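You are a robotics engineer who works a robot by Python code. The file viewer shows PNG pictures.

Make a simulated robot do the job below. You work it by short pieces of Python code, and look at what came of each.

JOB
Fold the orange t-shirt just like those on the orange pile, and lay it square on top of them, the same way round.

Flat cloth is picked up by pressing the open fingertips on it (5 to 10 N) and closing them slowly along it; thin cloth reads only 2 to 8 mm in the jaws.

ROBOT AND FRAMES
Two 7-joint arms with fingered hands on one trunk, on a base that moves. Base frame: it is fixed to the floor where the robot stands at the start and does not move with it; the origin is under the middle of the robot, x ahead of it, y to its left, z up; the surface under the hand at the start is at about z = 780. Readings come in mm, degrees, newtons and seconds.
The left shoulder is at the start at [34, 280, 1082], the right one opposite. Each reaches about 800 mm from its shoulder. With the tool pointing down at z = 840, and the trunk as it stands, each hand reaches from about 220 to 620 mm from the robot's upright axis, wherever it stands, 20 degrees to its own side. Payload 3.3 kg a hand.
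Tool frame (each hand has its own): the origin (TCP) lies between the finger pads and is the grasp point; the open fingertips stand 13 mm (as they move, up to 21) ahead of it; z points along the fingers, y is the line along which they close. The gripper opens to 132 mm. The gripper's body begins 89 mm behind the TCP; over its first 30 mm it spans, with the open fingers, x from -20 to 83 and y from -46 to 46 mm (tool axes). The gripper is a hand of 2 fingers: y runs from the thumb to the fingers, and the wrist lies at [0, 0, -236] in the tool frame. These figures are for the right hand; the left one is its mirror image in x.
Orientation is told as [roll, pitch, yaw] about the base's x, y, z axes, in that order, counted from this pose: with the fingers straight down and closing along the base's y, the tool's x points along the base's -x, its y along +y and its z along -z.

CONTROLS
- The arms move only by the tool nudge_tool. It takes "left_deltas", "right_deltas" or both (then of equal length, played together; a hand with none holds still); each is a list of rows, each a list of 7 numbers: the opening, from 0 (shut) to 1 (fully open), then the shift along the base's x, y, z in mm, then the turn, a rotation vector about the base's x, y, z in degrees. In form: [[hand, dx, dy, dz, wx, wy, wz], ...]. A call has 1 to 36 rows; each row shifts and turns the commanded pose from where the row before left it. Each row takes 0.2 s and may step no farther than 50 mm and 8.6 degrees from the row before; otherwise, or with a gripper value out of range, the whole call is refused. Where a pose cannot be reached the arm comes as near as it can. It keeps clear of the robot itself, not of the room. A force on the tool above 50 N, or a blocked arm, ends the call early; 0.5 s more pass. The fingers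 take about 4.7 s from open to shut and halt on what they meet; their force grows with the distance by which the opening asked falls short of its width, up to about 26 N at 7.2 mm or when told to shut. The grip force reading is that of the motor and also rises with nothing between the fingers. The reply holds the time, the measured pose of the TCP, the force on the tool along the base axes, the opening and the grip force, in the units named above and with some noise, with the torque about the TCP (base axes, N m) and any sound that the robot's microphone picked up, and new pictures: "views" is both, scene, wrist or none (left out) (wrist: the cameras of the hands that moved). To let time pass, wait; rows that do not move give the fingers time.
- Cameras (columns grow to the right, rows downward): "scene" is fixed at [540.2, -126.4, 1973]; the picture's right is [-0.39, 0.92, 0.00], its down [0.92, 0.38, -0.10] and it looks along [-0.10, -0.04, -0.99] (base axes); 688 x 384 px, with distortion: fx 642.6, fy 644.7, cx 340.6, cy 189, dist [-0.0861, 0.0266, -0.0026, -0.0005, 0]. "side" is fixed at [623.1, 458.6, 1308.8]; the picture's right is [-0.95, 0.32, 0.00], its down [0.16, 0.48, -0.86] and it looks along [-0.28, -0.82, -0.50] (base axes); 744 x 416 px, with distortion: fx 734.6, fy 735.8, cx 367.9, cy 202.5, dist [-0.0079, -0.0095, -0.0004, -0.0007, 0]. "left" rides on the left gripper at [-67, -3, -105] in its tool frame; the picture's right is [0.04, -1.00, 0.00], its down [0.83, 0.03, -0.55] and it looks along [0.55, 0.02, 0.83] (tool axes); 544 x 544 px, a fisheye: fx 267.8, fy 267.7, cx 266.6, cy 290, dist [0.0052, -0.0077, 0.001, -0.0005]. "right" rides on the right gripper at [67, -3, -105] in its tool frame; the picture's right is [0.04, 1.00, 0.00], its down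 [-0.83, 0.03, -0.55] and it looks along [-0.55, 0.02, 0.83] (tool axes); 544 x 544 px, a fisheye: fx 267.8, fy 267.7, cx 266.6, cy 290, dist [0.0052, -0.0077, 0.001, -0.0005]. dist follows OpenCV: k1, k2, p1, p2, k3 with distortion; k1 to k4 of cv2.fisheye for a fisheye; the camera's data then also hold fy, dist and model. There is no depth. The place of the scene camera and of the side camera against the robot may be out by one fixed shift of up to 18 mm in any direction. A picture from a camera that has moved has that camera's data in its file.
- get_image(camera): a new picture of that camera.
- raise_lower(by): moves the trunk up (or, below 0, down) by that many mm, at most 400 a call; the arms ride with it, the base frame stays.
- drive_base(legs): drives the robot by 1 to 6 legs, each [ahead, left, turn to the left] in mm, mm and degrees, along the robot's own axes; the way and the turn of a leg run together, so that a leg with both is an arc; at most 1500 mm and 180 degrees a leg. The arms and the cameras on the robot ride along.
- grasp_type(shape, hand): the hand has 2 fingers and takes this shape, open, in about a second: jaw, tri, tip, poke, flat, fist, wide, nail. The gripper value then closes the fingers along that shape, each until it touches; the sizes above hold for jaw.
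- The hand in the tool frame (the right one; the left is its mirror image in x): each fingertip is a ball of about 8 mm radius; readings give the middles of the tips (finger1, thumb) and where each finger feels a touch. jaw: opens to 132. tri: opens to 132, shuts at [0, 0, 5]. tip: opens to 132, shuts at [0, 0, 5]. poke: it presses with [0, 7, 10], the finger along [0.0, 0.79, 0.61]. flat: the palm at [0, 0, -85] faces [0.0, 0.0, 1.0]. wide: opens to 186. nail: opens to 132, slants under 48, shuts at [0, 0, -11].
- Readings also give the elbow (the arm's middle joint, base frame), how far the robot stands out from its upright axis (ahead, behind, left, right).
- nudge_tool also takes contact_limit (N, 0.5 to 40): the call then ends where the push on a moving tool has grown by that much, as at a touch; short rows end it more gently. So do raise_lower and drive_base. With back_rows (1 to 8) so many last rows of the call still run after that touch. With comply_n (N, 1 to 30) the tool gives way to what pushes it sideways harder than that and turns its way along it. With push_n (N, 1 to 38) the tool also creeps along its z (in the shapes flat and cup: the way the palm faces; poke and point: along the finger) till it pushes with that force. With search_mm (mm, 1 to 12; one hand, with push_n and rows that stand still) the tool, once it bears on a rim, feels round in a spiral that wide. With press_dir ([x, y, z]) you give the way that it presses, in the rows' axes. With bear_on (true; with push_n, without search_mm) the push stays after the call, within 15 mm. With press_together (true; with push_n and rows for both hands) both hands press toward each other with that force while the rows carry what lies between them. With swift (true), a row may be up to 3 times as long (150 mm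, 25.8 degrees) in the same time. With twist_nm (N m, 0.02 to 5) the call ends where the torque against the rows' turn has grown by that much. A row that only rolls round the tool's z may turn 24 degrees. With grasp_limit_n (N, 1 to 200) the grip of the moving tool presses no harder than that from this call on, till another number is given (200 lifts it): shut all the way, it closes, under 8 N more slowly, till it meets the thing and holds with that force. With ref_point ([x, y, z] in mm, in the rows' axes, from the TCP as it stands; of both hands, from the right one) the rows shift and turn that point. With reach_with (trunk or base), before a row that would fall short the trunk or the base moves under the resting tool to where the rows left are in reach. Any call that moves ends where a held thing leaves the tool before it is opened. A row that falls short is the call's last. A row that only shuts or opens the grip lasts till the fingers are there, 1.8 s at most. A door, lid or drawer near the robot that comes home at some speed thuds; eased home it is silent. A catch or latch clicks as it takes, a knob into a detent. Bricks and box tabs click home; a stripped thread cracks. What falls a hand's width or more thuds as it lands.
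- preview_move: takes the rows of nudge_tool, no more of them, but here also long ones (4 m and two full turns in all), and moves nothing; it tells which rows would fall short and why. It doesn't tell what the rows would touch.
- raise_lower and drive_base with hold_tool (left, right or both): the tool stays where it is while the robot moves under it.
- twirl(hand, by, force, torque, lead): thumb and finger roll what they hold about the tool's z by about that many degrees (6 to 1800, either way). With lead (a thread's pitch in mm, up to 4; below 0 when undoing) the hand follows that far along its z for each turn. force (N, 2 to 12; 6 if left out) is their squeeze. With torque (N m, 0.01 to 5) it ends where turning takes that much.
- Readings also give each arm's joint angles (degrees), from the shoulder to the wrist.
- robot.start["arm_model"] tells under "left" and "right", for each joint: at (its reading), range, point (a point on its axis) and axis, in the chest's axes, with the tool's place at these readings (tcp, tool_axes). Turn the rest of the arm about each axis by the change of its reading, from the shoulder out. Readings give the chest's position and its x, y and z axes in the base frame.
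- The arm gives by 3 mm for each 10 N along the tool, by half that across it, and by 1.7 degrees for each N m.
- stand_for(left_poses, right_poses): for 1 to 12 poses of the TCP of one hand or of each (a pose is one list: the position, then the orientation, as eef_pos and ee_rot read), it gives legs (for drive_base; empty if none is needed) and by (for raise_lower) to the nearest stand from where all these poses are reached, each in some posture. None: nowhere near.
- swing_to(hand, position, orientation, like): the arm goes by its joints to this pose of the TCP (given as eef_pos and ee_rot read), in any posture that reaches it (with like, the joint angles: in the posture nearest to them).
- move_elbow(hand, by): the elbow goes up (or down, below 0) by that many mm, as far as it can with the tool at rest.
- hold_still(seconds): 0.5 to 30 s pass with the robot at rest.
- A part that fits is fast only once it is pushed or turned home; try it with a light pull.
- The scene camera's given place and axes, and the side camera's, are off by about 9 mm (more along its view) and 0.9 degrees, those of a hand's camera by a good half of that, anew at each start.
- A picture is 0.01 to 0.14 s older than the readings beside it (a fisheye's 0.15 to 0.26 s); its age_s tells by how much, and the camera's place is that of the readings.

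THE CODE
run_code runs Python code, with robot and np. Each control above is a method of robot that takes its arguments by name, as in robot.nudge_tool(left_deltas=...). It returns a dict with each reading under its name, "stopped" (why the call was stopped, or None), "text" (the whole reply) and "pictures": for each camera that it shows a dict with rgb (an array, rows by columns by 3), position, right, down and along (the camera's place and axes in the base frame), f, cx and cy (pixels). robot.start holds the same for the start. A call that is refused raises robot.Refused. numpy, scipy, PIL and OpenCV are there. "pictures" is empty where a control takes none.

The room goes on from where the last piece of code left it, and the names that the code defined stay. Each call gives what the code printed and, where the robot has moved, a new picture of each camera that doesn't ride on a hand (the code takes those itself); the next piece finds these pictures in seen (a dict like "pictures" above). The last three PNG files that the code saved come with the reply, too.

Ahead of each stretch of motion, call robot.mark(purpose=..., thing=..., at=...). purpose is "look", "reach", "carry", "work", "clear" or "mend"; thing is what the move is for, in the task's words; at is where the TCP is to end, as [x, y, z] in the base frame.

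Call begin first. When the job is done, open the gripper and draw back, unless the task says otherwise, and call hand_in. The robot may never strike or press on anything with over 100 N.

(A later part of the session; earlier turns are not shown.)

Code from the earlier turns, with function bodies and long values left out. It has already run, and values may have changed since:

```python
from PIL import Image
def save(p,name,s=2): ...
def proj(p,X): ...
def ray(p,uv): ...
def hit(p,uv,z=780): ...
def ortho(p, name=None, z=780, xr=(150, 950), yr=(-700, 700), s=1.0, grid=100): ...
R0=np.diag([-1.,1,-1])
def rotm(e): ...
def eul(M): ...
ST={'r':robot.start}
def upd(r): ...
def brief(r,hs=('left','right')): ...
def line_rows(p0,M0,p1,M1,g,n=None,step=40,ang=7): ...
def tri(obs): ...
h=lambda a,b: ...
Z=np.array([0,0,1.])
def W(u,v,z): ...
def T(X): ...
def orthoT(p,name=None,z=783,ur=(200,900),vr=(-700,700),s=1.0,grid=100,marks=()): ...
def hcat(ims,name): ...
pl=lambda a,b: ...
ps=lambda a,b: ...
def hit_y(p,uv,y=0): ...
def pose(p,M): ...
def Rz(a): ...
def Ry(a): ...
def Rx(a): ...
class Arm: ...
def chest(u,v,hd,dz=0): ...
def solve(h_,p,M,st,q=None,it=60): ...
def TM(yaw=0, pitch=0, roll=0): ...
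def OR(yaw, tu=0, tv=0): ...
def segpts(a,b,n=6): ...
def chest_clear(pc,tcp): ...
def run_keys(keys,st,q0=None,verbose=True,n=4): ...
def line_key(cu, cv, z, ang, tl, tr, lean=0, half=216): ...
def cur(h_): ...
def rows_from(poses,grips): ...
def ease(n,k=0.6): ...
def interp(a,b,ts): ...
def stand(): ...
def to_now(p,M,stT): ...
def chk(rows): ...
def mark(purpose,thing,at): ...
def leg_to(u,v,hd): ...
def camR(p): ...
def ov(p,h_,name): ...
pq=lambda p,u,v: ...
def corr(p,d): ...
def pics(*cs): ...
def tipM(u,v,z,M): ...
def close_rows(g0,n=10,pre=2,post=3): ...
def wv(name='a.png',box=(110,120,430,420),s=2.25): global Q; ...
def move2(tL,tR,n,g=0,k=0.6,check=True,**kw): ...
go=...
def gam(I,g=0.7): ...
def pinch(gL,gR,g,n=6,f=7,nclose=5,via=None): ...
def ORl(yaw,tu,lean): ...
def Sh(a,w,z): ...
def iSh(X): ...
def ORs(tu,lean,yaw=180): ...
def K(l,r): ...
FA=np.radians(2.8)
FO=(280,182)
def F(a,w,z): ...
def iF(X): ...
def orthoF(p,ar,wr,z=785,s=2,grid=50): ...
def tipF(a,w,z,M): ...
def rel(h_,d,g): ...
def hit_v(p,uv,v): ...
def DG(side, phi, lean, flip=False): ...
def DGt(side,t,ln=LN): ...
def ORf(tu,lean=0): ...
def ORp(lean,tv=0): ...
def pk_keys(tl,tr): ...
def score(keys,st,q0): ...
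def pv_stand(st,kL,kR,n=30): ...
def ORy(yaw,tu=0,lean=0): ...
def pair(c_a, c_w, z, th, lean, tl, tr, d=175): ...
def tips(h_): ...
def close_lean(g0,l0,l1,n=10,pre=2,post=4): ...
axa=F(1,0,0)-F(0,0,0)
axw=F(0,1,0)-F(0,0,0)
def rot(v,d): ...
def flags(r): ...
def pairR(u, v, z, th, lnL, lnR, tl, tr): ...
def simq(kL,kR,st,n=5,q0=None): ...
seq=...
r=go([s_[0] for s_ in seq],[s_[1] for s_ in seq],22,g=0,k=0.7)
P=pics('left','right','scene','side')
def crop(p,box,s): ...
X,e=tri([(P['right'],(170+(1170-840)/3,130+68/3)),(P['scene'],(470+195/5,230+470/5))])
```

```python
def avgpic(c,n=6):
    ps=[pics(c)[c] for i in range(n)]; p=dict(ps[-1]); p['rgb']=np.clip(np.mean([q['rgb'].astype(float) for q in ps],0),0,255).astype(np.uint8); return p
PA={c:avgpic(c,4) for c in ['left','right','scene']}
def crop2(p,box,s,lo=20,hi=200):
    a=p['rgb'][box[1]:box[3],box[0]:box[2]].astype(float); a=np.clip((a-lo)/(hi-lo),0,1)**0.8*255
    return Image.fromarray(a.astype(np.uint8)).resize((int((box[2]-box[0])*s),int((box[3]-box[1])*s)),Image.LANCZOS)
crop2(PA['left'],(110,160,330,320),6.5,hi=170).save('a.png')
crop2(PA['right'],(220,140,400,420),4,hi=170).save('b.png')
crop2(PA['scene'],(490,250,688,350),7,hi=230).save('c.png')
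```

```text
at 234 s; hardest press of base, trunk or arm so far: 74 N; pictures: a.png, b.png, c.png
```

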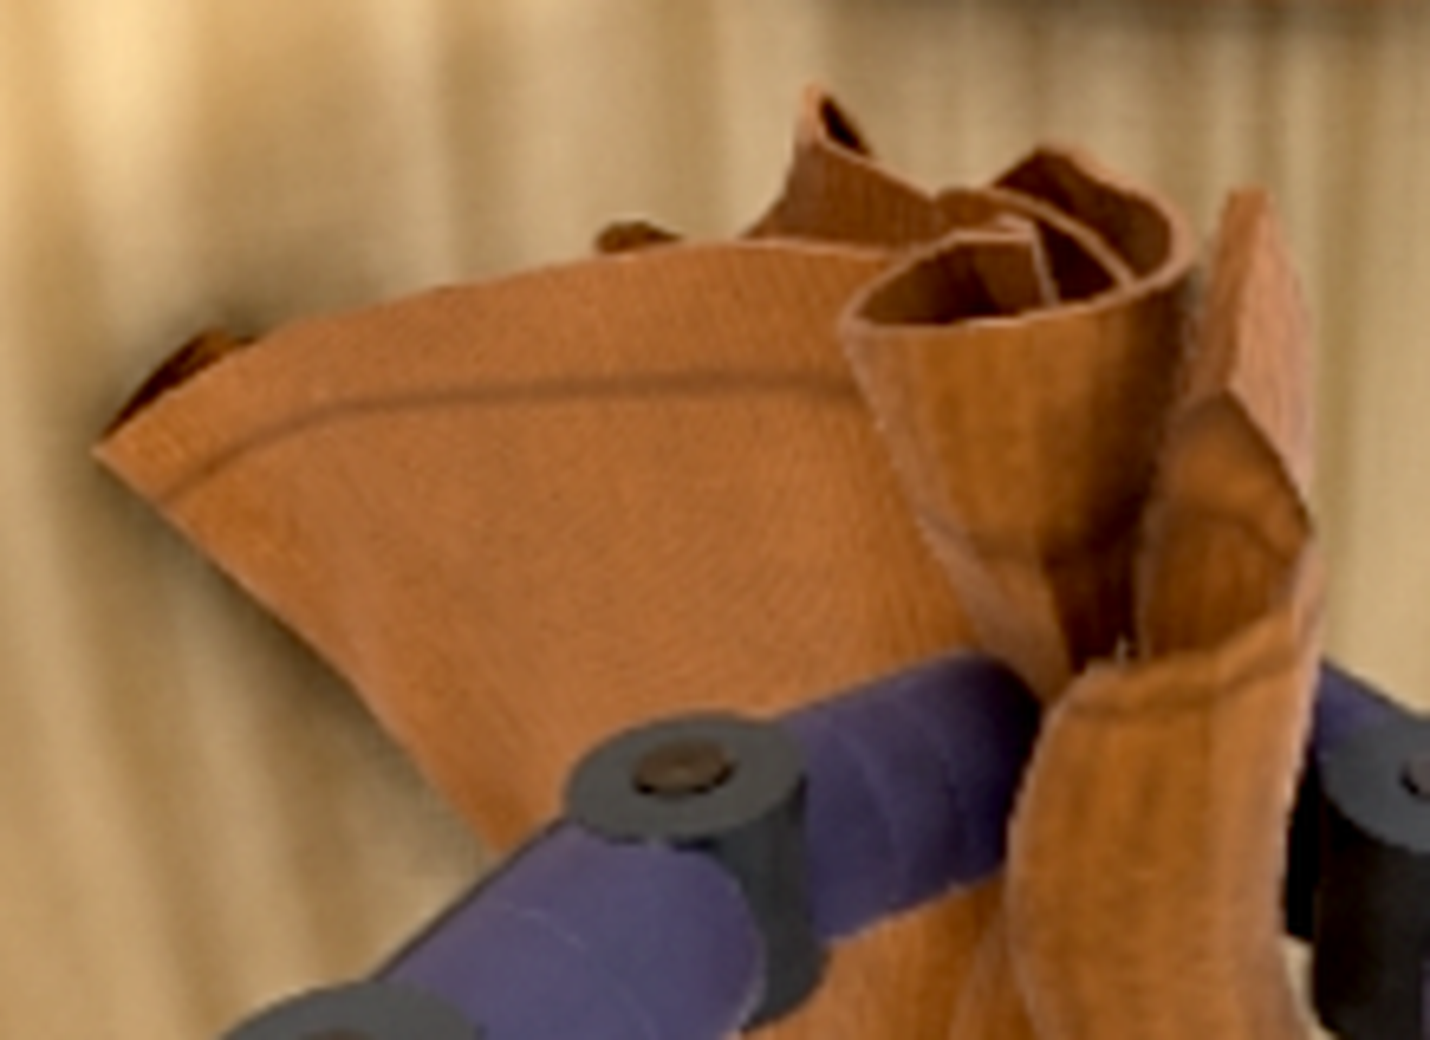

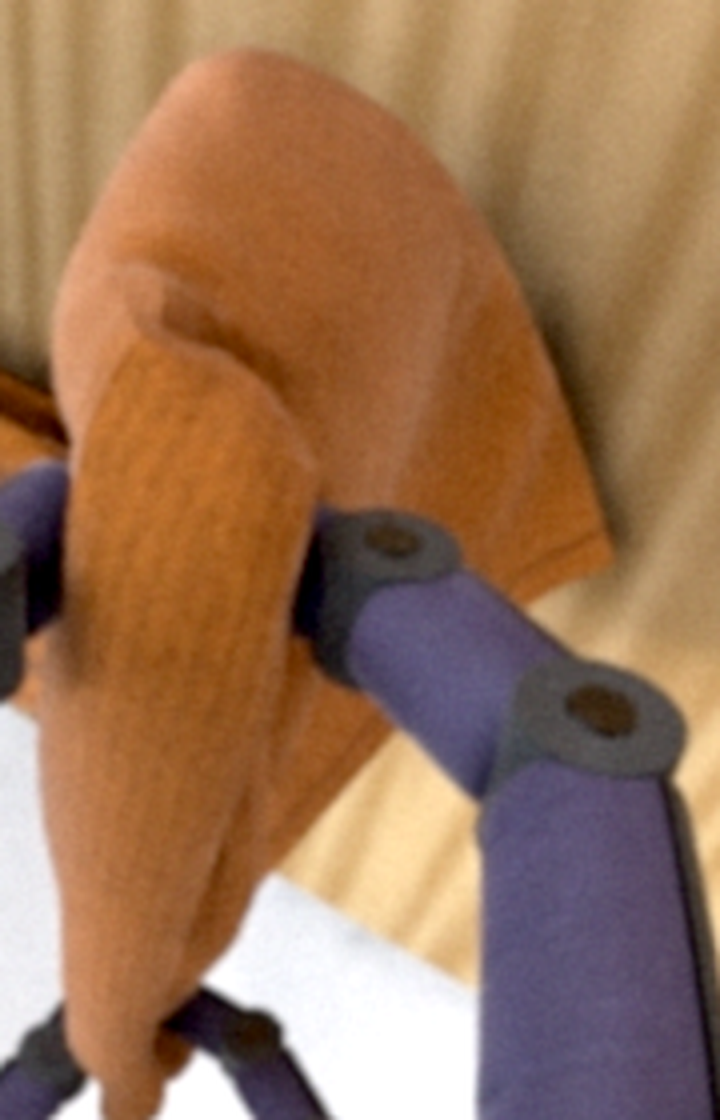

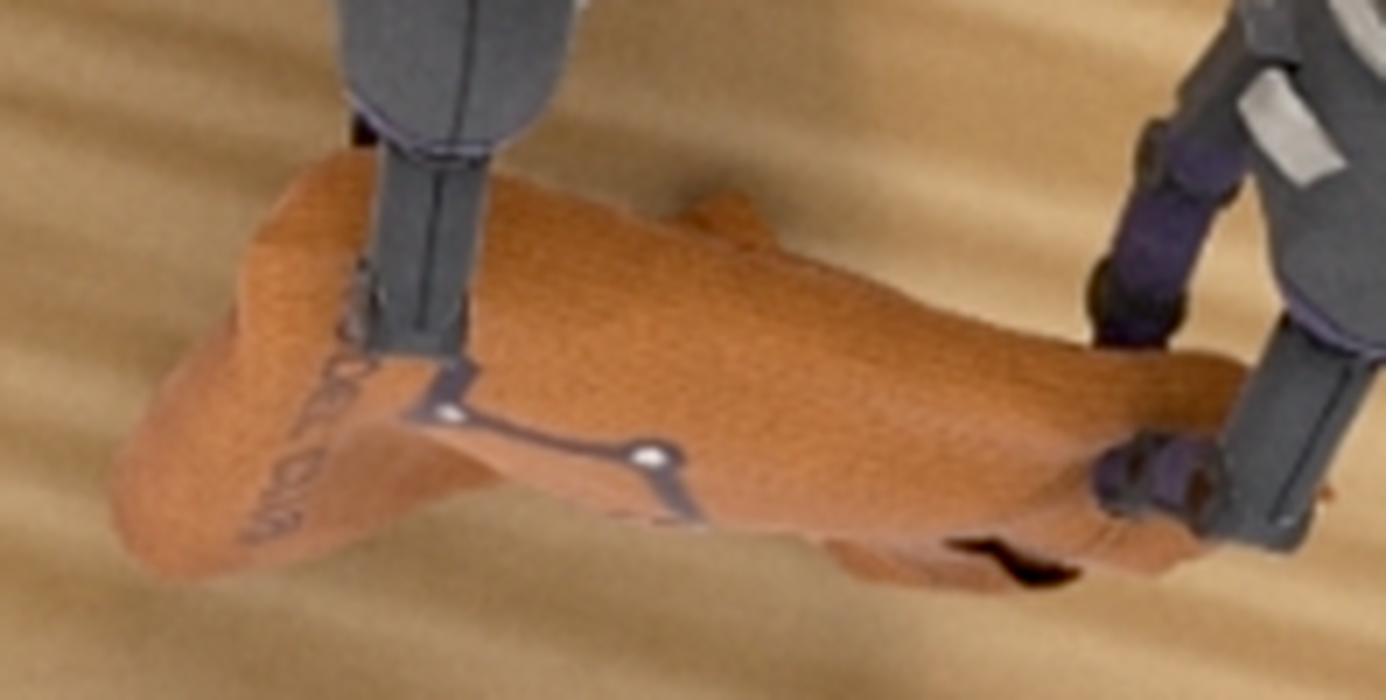

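```python
def setF(cu,cv,psi):
    global FO,FA,axa,axw
    FA=np.radians(psi-90); a_=np.array([np.cos(FA),np.sin(FA)]); w_=np.array([-np.sin(FA),np.cos(FA)])
    FO=np.array([cu,cv])-100*a_+13*w_
    axa=F(1,0,0)-F(0,0,0); axw=F(0,1,0)-F(0,0,0)
def OF(yaw,ta=0,tw=0):
    # in the packet's frame: yaw 0/180 closes along w, +-90 along a; fingers lean toward +a by ta, toward +w by tw
    return Rz(9.6+np.degrees(FA))@Rx(tw)@Ry(-ta)@Rz(yaw)@R0
FO0,FA0=np.array(FO),FA
setF(405,235,35)
lay=[(170,1045,30),(150,1020,30),(40,910,28),(-45,825,20),(-60,808,15)]
kL=[(F(21,w,z),OF(180,0,ln)) for w,z,ln in lay]; kR=[(F(189,w+2,z),OF(180,-14,ln)) for w,z,ln in lay]
kL.append((F(21,-112,808),OF(180,0,10))); kR.append((F(189,-110,808),OF(180,-14,10)))
print([T(k[0]).round() for k in kL]); print([T(k[0]).round() for k in kR])
q0={'left':np.array(ST['r']['left_joint angles']),'right':np.array(ST['r']['right_joint angles'])}
for st in [(30,70,25),(10,70,22),(0,100,20)]:
    print(st); simq([kL[0]]+kL,[kR[0]]+kR,st+(0,),q0=q0); print(pv_stand(st,kL,kR).split('\nleft fing')[0])
```

```text
[array([ 510.,  405., 1045.]), array([ 493.,  393., 1020.]), array([403., 330., 910.]), array([333., 281., 825.]), array([321., 273., 808.]), array([279., 243., 808.])]
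[array([ 608.,  268., 1045.]), array([ 591.,  257., 1020.]), array([501., 194., 910.]), array([431., 145., 825.]), array([419., 136., 808.]), array([377., 106., 808.])]
(30, 70, 25)
l 1 [ 137.  -14. -132.   49.  -67.   37.  -17.] 0 0 elb [ 177.  346. 1258.]
l 2 [ 139.   -9. -127.   64.  -65.   29.   -8.] 0 0 elb [ 166.  366. 1269.]
l 3 [ 137.   -5. -119.  103.  -61.   10.   25.] 0 0 elb [ 163.  383. 1269.]
l 4 [ 128.   -9. -116.  114.  -62.    3.   39.] 0 0 elb [ 193.  377. 1228.]
l 5 [ 124.   -8. -116.  113.  -61.    5.   38.] 0 0 elb [ 200.  387. 1213.]
l 6 [ 124.   -8. -111.  118.  -61.    8.   45.] 0 0 elb [ 200.  381. 1215.]
r 1 [ 130.   -2. -122.   45.  -54.   39.  -39.] 0 0 elb [ 386.  -34. 1238.]
r 2 [ 129.    5. -115.   61.  -54.   28.  -35.] 0 0 elb [ 404.  -68. 1240.]
r 3 [ 123.   22. -110.  107.  -53.    0.  -16.] 0 0 elb [ 442. -144. 1210.]
r 4 [ 116.   25. -113.  122.  -53.   -8.   -7.] 0 0 elb [ 457. -149. 1174.]
r 5 [ 113.   24. -113.  120.  -53.   -5.   -7.] 0 0 elb [ 460. -146. 1164.]
r 6 [ 115.   26. -111.  129.  -55.   -3.    0.] 0 0 elb [ 459. -153. 1169.]
every row is in reach
(10, 70, 22)
l 1 [ 135.  -14. -135.   44.  -68.   39.  -19.] 0 0 elb [ 177.  340. 1249.]
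l 2 [ 137.   -9. -128.   60.  -67.   29.   -9.] 0 0 elb [ 166.  364. 1263.]
l 3 [ 137.   -4. -121.  101.  -62.   10.   24.] 0 0 elb [ 161.  383. 1266.]
l 4 [ 127.   -7. -118.  112.  -61.    4.   39.] 0 0 elb [ 189.  376. 1227.]
l 5 [ 124.   -6. -118.  111.  -61.    6.   37.] 0 0 elb [ 195.  386. 1213.]
l 6 [ 124.   -7. -113.  117.  -60.    8.   44.] 0 0 elb [ 195.  380. 1215.]
r 1 [ 126.  -12. -140.   28.  -37.   57.  -31.] 0 0 elb [ 349.   -9. 1210.]
r 2 [ 126.   -4. -121.   44.  -52.   38.  -41.] 0 0 elb [ 365.  -43. 1224.]
r 3 [ 120.   19. -108.   98.  -53.    4.  -23.] 0 0 elb [ 413. -146. 1200.]
r 4 [ 114.   23. -111.  114.  -52.   -5.  -15.] 0 0 elb [ 427. -161. 1166.]
r 5 [ 112.   22. -112.  112.  -53.   -1.  -15.] 0 0 elb [ 429. -156. 1158.]
r 6 [ 113.   24. -111.  121.  -55.    1.   -8.] 0 0 elb [ 428. -167. 1165.]
every row is in reach
(0, 100, 20)
l 1 [ 135.  -17. -138.   42.  -68.   42.  -16.] 0 0 elb [ 178.  350. 1246.]
l 2 [ 137.  -12. -129.   58.  -67.   31.   -7.] 0 0 elb [ 168.  373. 1261.]
l 3 [ 137.   -8. -121.   98.  -63.   12.   27.] 0 0 elb [ 165.  390. 1264.]
l 4 [ 127.  -11. -117.  108.  -63.    6.   41.] 0 0 elb [ 193.  381. 1223.]
l 5 [ 123.  -10. -116.  107.  -62.    7.   39.] 0 0 elb [ 200.  391. 1209.]
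l 6 [ 123.  -11. -112.  112.  -62.   10.   46.] 0 0 elb [ 199.  385. 1211.]
r 1 [ 125.  -11. -138.   28.  -38.   57.  -35.] 0 0 elb [ 341.    2. 1211.]
r 2 [ 126.   -2. -120.   45.  -52.   38.  -44.] 0 0 elb [ 356.  -34. 1224.]
r 3 [ 120.   22. -108.   98.  -53.    5.  -28.] 0 0 elb [ 398. -145. 1196.]
r 4 [ 113.   27. -111.  114.  -52.   -4.  -20.] 0 0 elb [ 410. -165. 1161.]
r 5 [ 112.   26. -112.  113.  -53.   -0.  -20.] 0 0 elb [ 412. -159. 1155.]
r 6 [ 113.   28. -112.  122.  -55.    2.  -13.] 0 0 elb [ 410. -172. 1162.]
left hand would fall short: row 1 (row 1: the arm would meet the robot's body; short by 5.0 mm and 2.0 degrees; another posture of the arm reaches the last pose; with reach_with the robot looks for a place from which the rows are in reach)
at 234 s; hardest press of base, trunk or arm so far: 74 N; pictures: scene, side
```

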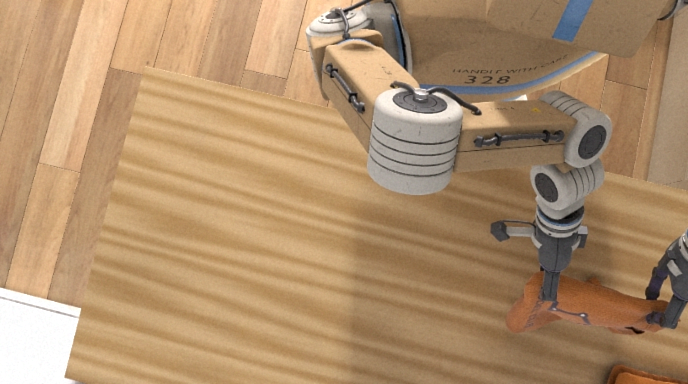

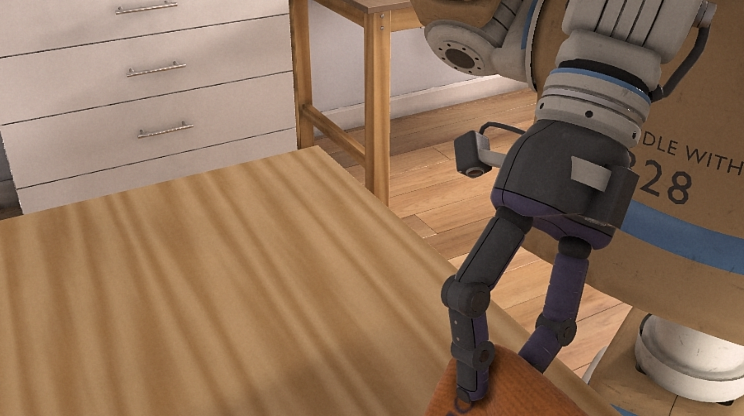

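```python
lay=[(170,1045,35),(150,1020,33),(40,910,28),(-45,825,18),(-60,808,12)]
kL=[(F(21,w,z),OF(180,4,ln)) for w,z,ln in lay]; kR=[(F(189,w+2,z),OF(180,-14,ln)) for w,z,ln in lay]
kL.append((F(21,-112,808),OF(180,4,6))); kR.append((F(189,-110,808),OF(180,-14,8)))
fxL=[(F(-8,145,795),OF(180,25,10)),(F(-8,25,800),OF(180,30,0))]
fxR=[(F(20,55,800),OF(180,-30,20)),(F(55,45,880),OF(180,-40,20))]
for st in [(60,20,26),(70,40,25),(75,50,30)]:
    print(st); simq([kL[0]]+kL+fxL,[kR[0]]+kR+fxR,st+(0,),q0=q0); print(pv_stand(st,kL+fxL,kR+fxR).split('\nleft fing')[0])
```

```text
(60, 20, 26)
l 1 [ 141.    5. -124.   76.  -62.   19.  -11.] 0 0 elb [ 156.  380. 1286.]
l 2 [ 141.    7. -123.   84.  -61.   17.   -6.] 0 0 elb [ 152.  388. 1285.]
l 3 [ 138.    9. -121.  116.  -58.    3.   22.] 0 0 elb [ 157.  400. 1274.]
l 4 [ 128.    5. -120.  126.  -57.   -3.   35.] 0 0 elb [ 192.  397. 1235.]
l 5 [ 124.    7. -119.  124.  -56.   -0.   31.] 0 0 elb [ 196.  410. 1217.]
l 6 [ 124.    7. -116.  130.  -55.    3.   38.] 0 0 elb [ 197.  407. 1219.]
l 7 [ 107.   27. -120.   77.  -41.   19.  -25.] 0 0 elb [ 159.  503. 1127.]
l 8 [ 107.   41. -115.  105.  -43.   14.  -13.] 0 0 elb [ 103.  542. 1124.]
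r 1 [ 131.   -4. -118.   54.  -50.   28.  -30.] 0 0 elb [ 410.  -73. 1244.]
r 2 [ 130.    0. -114.   63.  -52.   23.  -28.] 0 0 elb [ 423.  -89. 1242.]
r 3 [ 124.   13. -109.  103.  -53.    0.   -9.] 0 0 elb [ 462. -140. 1218.]
r 4 [ 116.   13. -112.  116.  -53.   -6.    1.] 0 0 elb [ 477. -137. 1182.]
r 5 [ 114.   13. -112.  113.  -52.   -1.   -0.] 0 0 elb [ 480. -133. 1171.]
r 6 [ 115.   14. -110.  123.  -54.   -1.    8.] 0 0 elb [ 480. -139. 1176.]
r 7 [  99.   -8. -109.   71.  -39.    3.  -20.] 0 0 elb [ 440.  -32. 1100.]
r 8 [ 103.    8. -100.   86.  -37.    7.  -22.] 0 0 elb [ 480. -103. 1123.]
every row is in reach
(70, 40, 25)
l 1 [ 144.    6. -124.   83.  -62.   18.   -5.] 0 0 elb [ 162.  397. 1295.]
l 2 [ 144.    7. -123.   89.  -61.   17.   -0.] 0 0 elb [ 160.  404. 1294.]
l 3 [ 140.    6. -120.  120.  -58.    3.   28.] 0 0 elb [ 172.  405. 1283.]
l 4 [ 130.    2. -118.  129.  -57.   -3.   42.] 0 0 elb [ 212.  397. 1241.]
l 5 [ 125.    4. -118.  127.  -56.   -1.   38.] 0 0 elb [ 217.  413. 1222.]
l 6 [ 125.    4. -114.  132.  -56.    3.   45.] 0 0 elb [ 219.  409. 1221.]
l 7 [ 108.   30. -120.   85.  -41.   15.  -21.] 0 0 elb [ 167.  530. 1131.]
l 8 [ 108.   42. -115.  111.  -42.   10.   -9.] 0 0 elb [ 116.  564. 1126.]
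r 1 [ 133.    0. -117.   63.  -49.   25.  -27.] 0 0 elb [ 422.  -79. 1256.]
r 2 [ 132.    4. -114.   71.  -50.   21.  -24.] 0 0 elb [ 433.  -93. 1252.]
r 3 [ 126.   14. -111.  108.  -51.   -0.   -6.] 0 0 elb [ 466. -136. 1228.]
r 4 [ 118.   14. -113.  121.  -51.   -7.    3.] 0 0 elb [ 482. -130. 1191.]
r 5 [ 116.   14. -113.  118.  -51.   -2.    2.] 0 0 elb [ 487. -127. 1178.]
r 6 [ 116.   15. -111.  127.  -53.   -2.   10.] 0 0 elb [ 487. -132. 1180.]
r 7 [ 100.   -6. -109.   78.  -38.   -1.  -18.] 0 0 elb [ 456.  -29. 1104.]
r 8 [ 104.   10. -101.   92.  -36.    5.  -20.] 0 0 elb [ 492. -101. 1128.]
every row is in reach
(75, 50, 30)
l 1 [ 142.   -1. -122.   76.  -61.   20.   -7.] 0 0 elb [ 157.  386. 1289.]
l 2 [ 142.    1. -121.   83.  -60.   18.   -2.] 0 0 elb [ 154.  393. 1288.]
l 3 [ 139.    1. -117.  115.  -57.    4.   25.] 0 0 elb [ 162.  401. 1278.]
l 4 [ 128.   -2. -115.  124.  -58.   -2.   38.] 0 0 elb [ 198.  400. 1234.]
l 5 [ 124.   -1. -115.  122.  -57.    1.   35.] 0 0 elb [ 203.  414. 1215.]
l 6 [ 123.   -1. -110.  128.  -57.    4.   41.] 0 0 elb [ 205.  412. 1213.]
l 7 [ 107.   21. -120.   80.  -39.   17.  -21.] 0 0 elb [ 163.  519. 1131.]
l 8 [ 107.   34. -115.  107.  -41.   12.   -9.] 0 0 elb [ 112.  557. 1129.]
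r 1 [ 137.   10. -117.   77.  -50.   20.  -22.] 0 0 elb [ 452.  -89. 1270.]
r 2 [ 136.   13. -116.   84.  -51.   17.  -19.] 0 0 elb [ 460.  -99. 1265.]
r 3 [ 130.   20. -114.  118.  -51.   -3.    0.] 0 0 elb [ 487. -127. 1240.]
r 4 [ 121.   19. -116.  130.  -51.  -11.   10.] 0 0 elb [ 505. -110. 1200.]
r 5 [ 117.   20. -115.  127.  -52.   -6.    8.] 0 0 elb [ 512. -110. 1183.]
r 6 [ 118.   20. -112.  136.  -54.   -6.   17.] 0 0 elb [ 511. -109. 1186.]
r 7 [ 102.    2. -110.   90.  -38.   -6.  -12.] 0 0 elb [ 489.  -17. 1114.]
r 8 [ 107.   18. -105.  103.  -34.   -0.  -15.] 0 0 elb [ 520.  -93. 1141.]
every row is in reach
at 234 s; hardest press of base, trunk or arm so far: 74 N; pictures: scene, side
```

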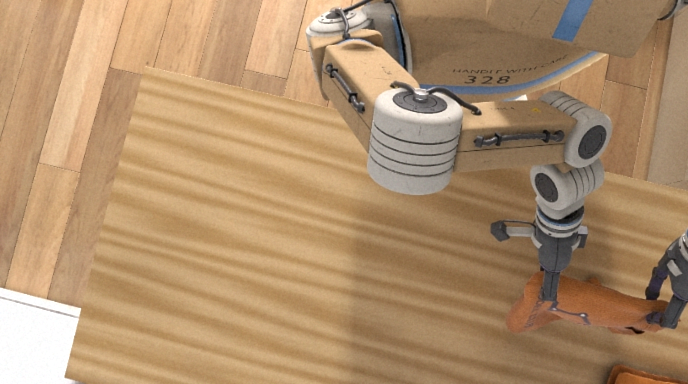

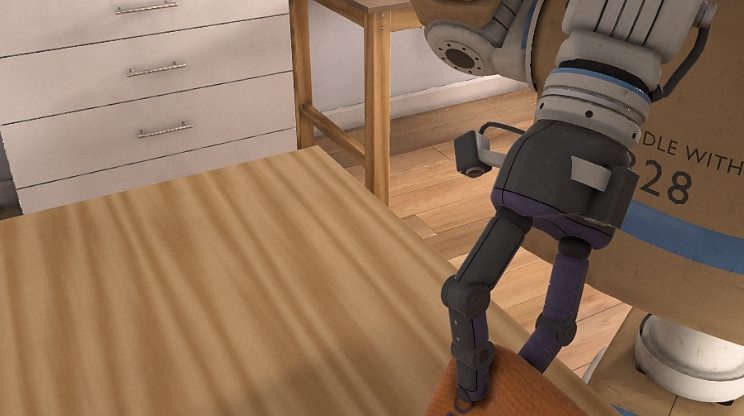

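```python
st=(70,40,28)
mark('mend','orange t-shirt',kL[4][0])
r=go([to_now(*kL[0],st)],[to_now(*kR[0],st)],11,g=0,k=0.8); flags(r)
if r is not None and r['stopped'] is None:
    lg=leg_to(*st); print(lg)
    r=upd(robot.drive_base(legs=[lg])); brief(r); flags(r); print(stand())
P=pics('left','right','scene')
hcat([gam(Image.fromarray(P['left']['rgb'])),gam(Image.fromarray(P['right']['rgb']))],'a.png')
print(iF(cur('left')[0]),iF(cur('right')[0]))
```

```text
t 236.6 stopped None
left [ 448.4  393.9 1045.6] [-35.2   3.3 131. ] F [0.0, -0.3, 0.2] w 11.4 gf 26.2 q [ 142.    2. -121.   77.  -63.   19.   -8.]
right [ 564.9  273.7 1045.7] [-36.2 -11.2 141.4] F [-0.2, 0.8, -0.5] w 10.7 gf 11.9 q [ 136.    6. -119.   71.  -48.   22.  -23.]
['hardest press of base, trunk or arm so far: 74 N', 'stops so far: 1']
[45.76150206572407, 67.45903690742087, 1.2000000000000028]
t 238.1 stopped None
left [ 434.2  484.2 1044.7] [-35.1   3.3 132.2] F [-0.1, -0.1, 0.0] w 11.4 gf 26.5 q [ 142.    2. -121.   77.  -63.   19.   -8.]
right [ 553.2  366.4 1045.2] [-36.2 -11.1 142.6] F [-0.6, 0.7, -0.2] w 10.7 gf 12.7 q [ 136.    6. -119.   72.  -48.   22.  -22.]
['hardest press of base, trunk or arm so far: 74 N', 'stops so far: 1']
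(np.float64(67.70476742050808), np.float64(36.31755042035338), 28.0, 0.09999999999990905)
[  20.31411783  169.59717695 1044.7       ] [ 187.74699935  171.61464678 1045.2       ]
at 239 s; hardest press of base, trunk or arm so far: 74 N; pictures: scene, side, a.png
```

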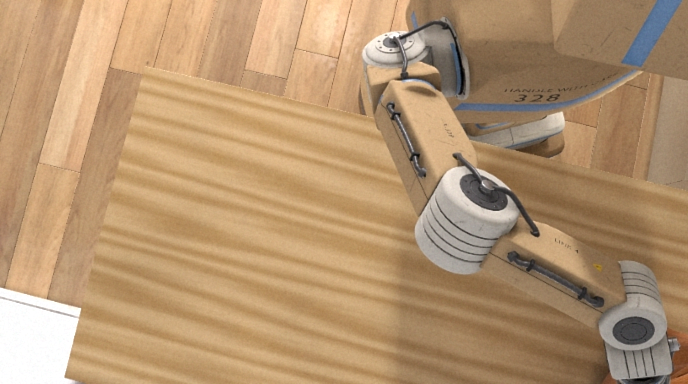

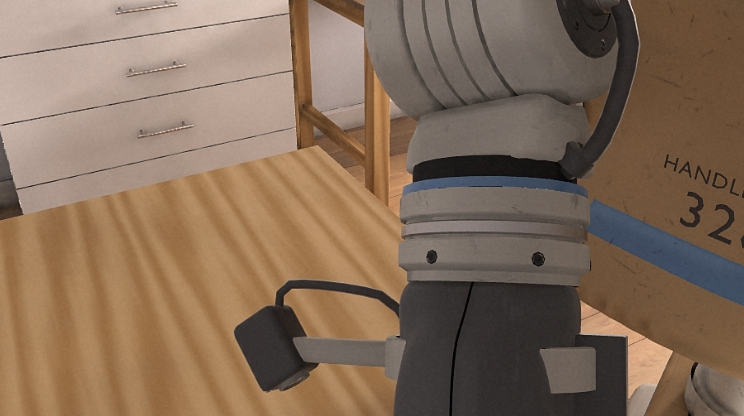

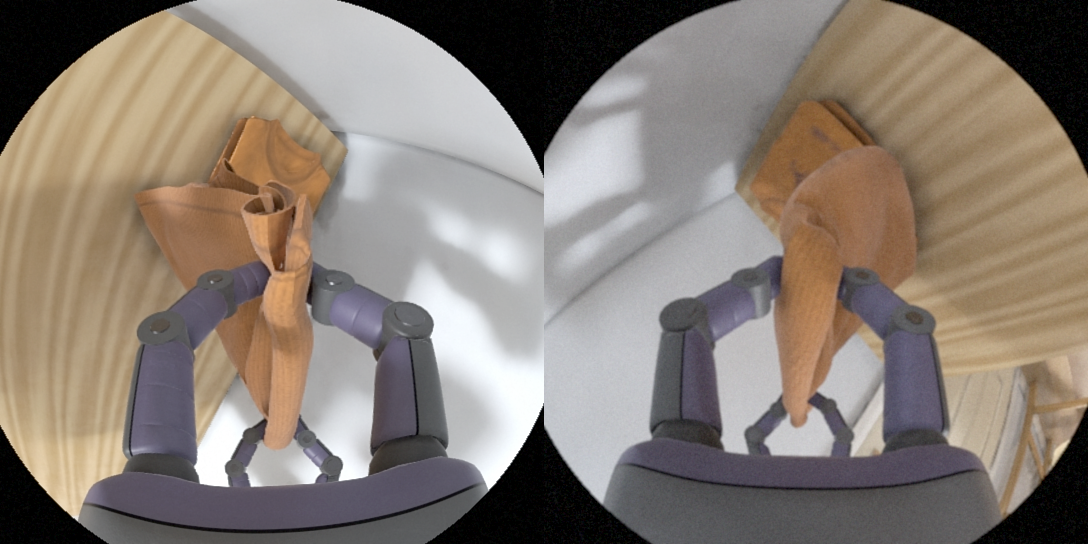

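```python
P=pics('left','right','scene')
hcat([crop(P['left'],(110,110,350,400),3.2),crop(P['right'],(210,110,410,400),3.2)],'a.png')
X,e=tri([(P['left'],(136.5,192)),(P['right'],(369,273))]); print(iF(X).round(),T(X).round(),e)
```

```text
[ 22. 149. 799.] [494. 392. 799.] [np.float64(2.8), np.float64(2.2)]
at 240 s; hardest press of base, trunk or arm so far: 74 N; pictures: a.png
```

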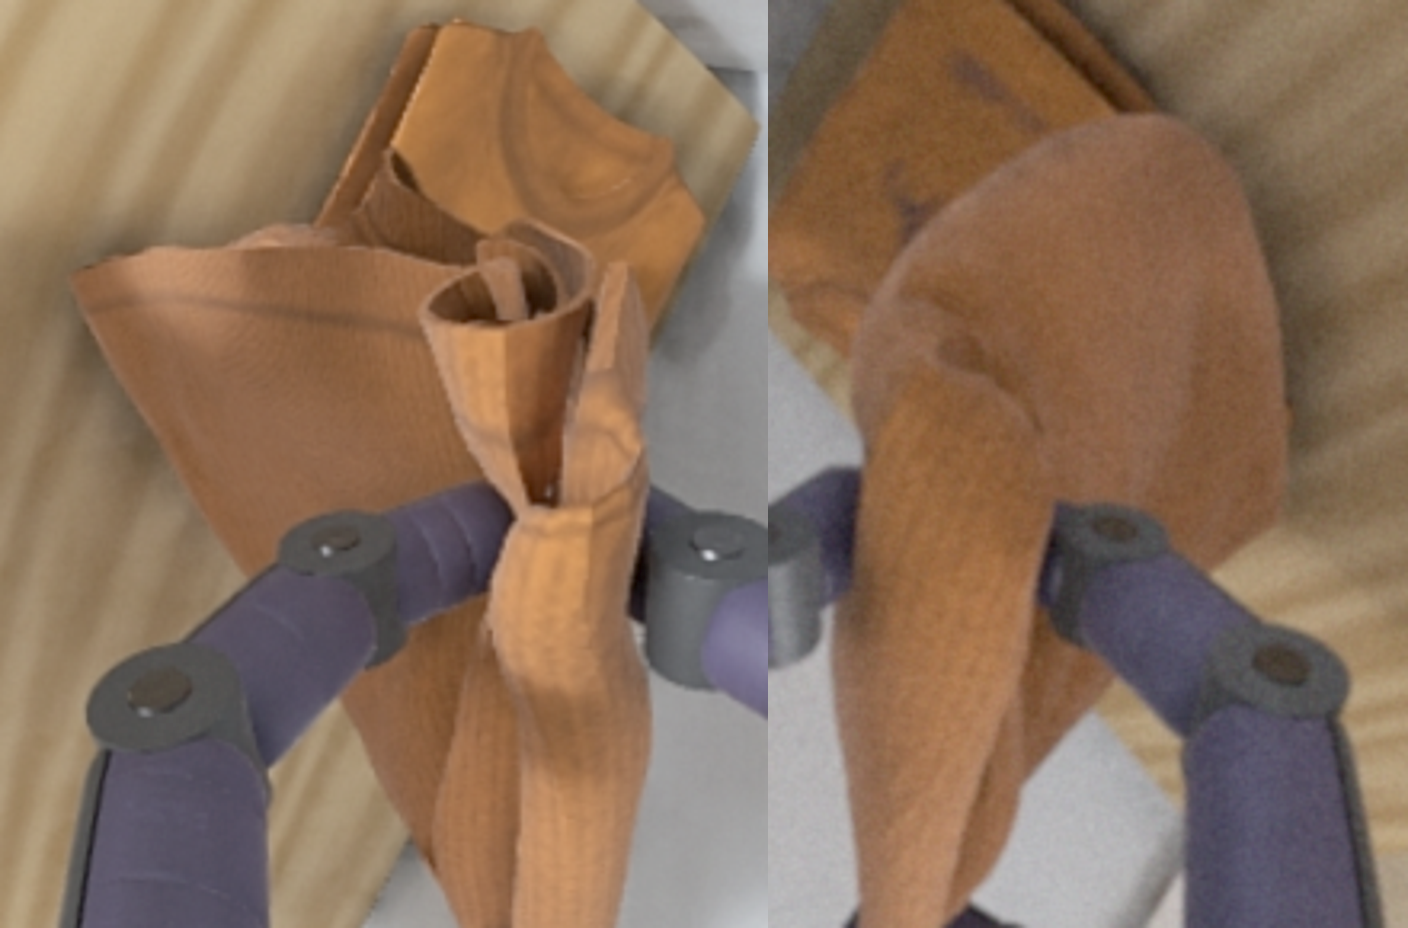

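```python
lay=[(0,167,1026,34),(2,125,1004,32),(6,65,955,29),(11,-20,872,22),(14,-66,824,15),(15,-82,806,12)]
kL=[(F(21+da,w,z),OF(180,3,ln)) for da,w,z,ln in lay]; kR=[(F(189+da,w+2,z+1),OF(180,-13,ln)) for da,w,z,ln in lay]
mark('mend','orange t-shirt',kL[-1][0])
simq(kL,kR,stand())
r=go(kL,kR,20,g=0,k=0.7); flags(r)
P=pics('left','right','scene')
hcat([gam(Image.fromarray(P['left']['rgb'])),gam(Image.fromarray(P['right']['rgb']))],'a.png')
hcat([orthoF(P[c],(-50,280),(-150,200),z=790,s=1.7) for c in ['left','right','scene']],'b.png')
```

```text
l 1 [ 140.    1. -123.   78.  -61.   19.   -7.] 0 0 elb [ 162.  384. 1282.]
l 2 [ 143.    3. -122.   91.  -60.   16.    3.] 0 0 elb [ 150.  389. 1292.]
l 3 [ 143.    4. -119.  106.  -59.   11.   17.] 0 0 elb [ 149.  390. 1292.]
l 4 [ 136.   -0. -117.  121.  -57.    4.   34.] 0 0 elb [ 177.  381. 1268.]
l 5 [ 128.   -2. -115.  124.  -58.    2.   39.] 0 0 elb [ 202.  383. 1234.]
l 6 [ 124.   -2. -114.  124.  -58.    1.   39.] 0 0 elb [ 211.  387. 1216.]
r 1 [ 133.    4. -117.   69.  -50.   21.  -24.] 0 0 elb [ 436.  -81. 1255.]
r 2 [ 134.   10. -114.   84.  -52.   15.  -18.] 0 0 elb [ 446. -109. 1259.]
r 3 [ 132.   16. -112.  103.  -53.    7.   -8.] 0 0 elb [ 461. -135. 1252.]
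r 4 [ 126.   19. -113.  122.  -53.   -3.    4.] 0 0 elb [ 480. -141. 1225.]
r 5 [ 120.   19. -114.  127.  -53.   -5.    7.] 0 0 elb [ 492. -135. 1197.]
r 6 [ 117.   19. -114.  127.  -54.   -6.    7.] 0 0 elb [ 498. -133. 1181.]
t 244.7 stopped None
left [266.  295.4 806.2] [-12.1   2.9 133.7] F [0.3, -0.1, 0.4] w 10.9 gf 26.2 q [ 123.   -3. -112.  124.  -61.    1.   40.]
right [385.1 176.8 807.9] [-12.3 -12.9 137.4] F [0.0, 0.7, 0.2] w 10.2 gf 12.1 q [ 121.   18. -118.  130.  -48.   -6.    9.]
['hardest press of base, trunk or arm so far: 74 N', 'stops so far: 1']
at 245 s; hardest press of base, trunk or arm so far: 74 N; pictures: scene, side, a.png, b.png
```

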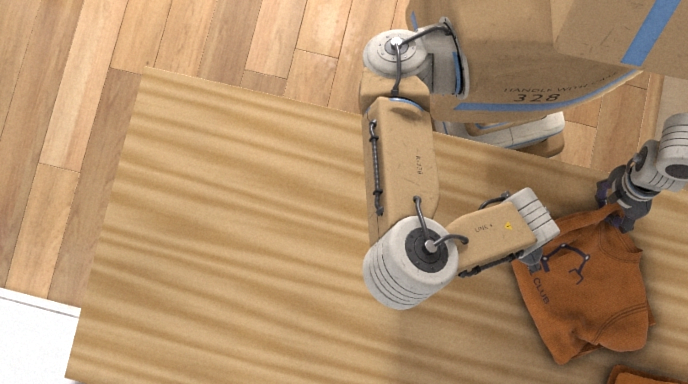

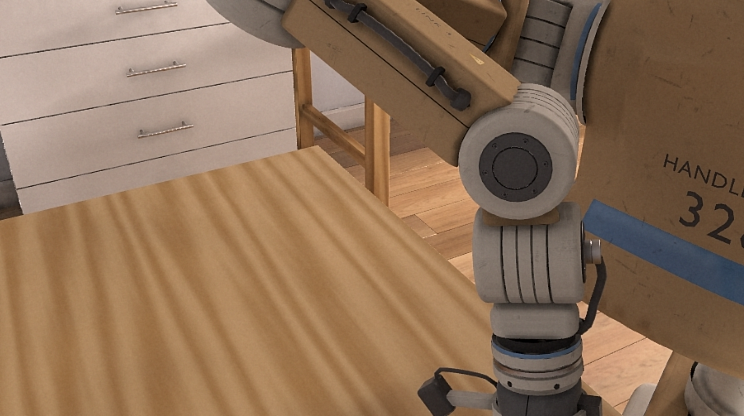

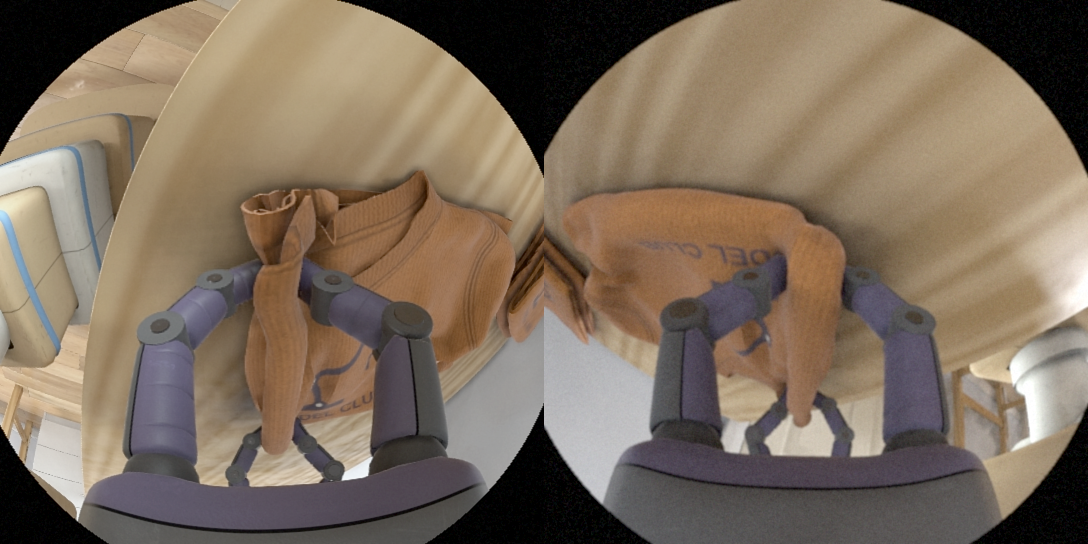

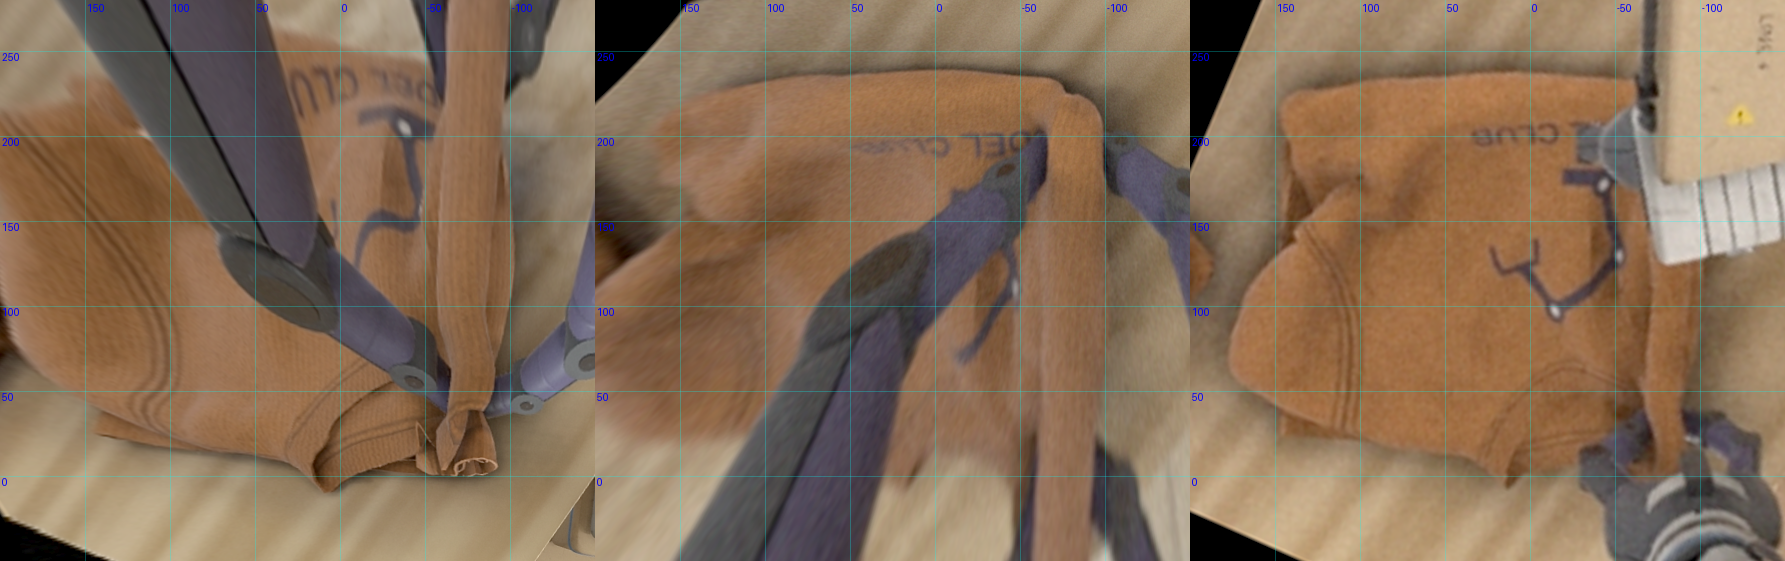

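```python
pL,ML=cur('left'); pR,MR=cur('right'); print(iF(pL),iF(pR))
mark('mend','orange t-shirt',pL+70*Z)
def rowsP(h_,pts,gs):
    # pts: list of (p,M) one per row
    return rows_from([cur(h_)]+pts,gs)
gs=[0.16,0.2,0.24,0.28,0.32,0.35,0.35]+[0.35]*7
offL=[(-2,0),(-5,0),(-8,0),(-11,0),(-14,0),(-16,1),(-16,3),(-15,10),(-13,22),(-11,37),(-9,52),(-7,65),(-6,74),(-5,78)]
offR=[(-2,0),(-5,0),(-8,0),(-12,0),(-17,0),(-24,1),(-33,1),(-43,1),(-52,3),(-58,14),(-60,32),(-58,52),(-55,68),(-53,76)]
a={'left_deltas':rowsP('left',[(pL+w*axw+z*Z,ML) for w,z in offL],gs),'right_deltas':rowsP('right',[(pR+w*axw+z*Z,MR) for w,z in offR],gs)}
pv=robot.preview_move(**a)['text']; print(pv.split('\n')[0])
if 'every row' in pv:
    r=upd(robot.nudge_tool(**a)); brief(r); flags(r)
P=pics('left','right','scene')
hcat([gam(Image.fromarray(P['left']['rgb'])),gam(Image.fromarray(P['right']['rgb']))],'a.png')
hcat([orthoF(P[c],(-50,280),(-160,200),z=795,s=1.7) for c in ['left','right','scene']],'b.png')
```

```text
[ 36.6424918  -82.73210039 806.2       ] [204.71520946 -81.2051504  807.9       ]
every row is in reach
t 248.1 stopped None
left [262.1 292.1 884.9] [-12.    2.9 133.8] F [0.0, 0.0, 0.3] w 45.6 gf 0.1 q [ 133.    2. -102.  125.  -64.   15.   40.]
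right [347.3 139.6 884.8] [-12.3 -12.9 137.4] F [0.1, 0.1, 0.2] w 45.2 gf 0.1 q [ 136.   22. -109.  142.  -50.    6.   24.]
['hardest press of base, trunk or arm so far: 74 N', 'stops so far: 1']
at 248 s; hardest press of base, trunk or arm so far: 74 N; pictures: scene, side, a.png, b.png
```

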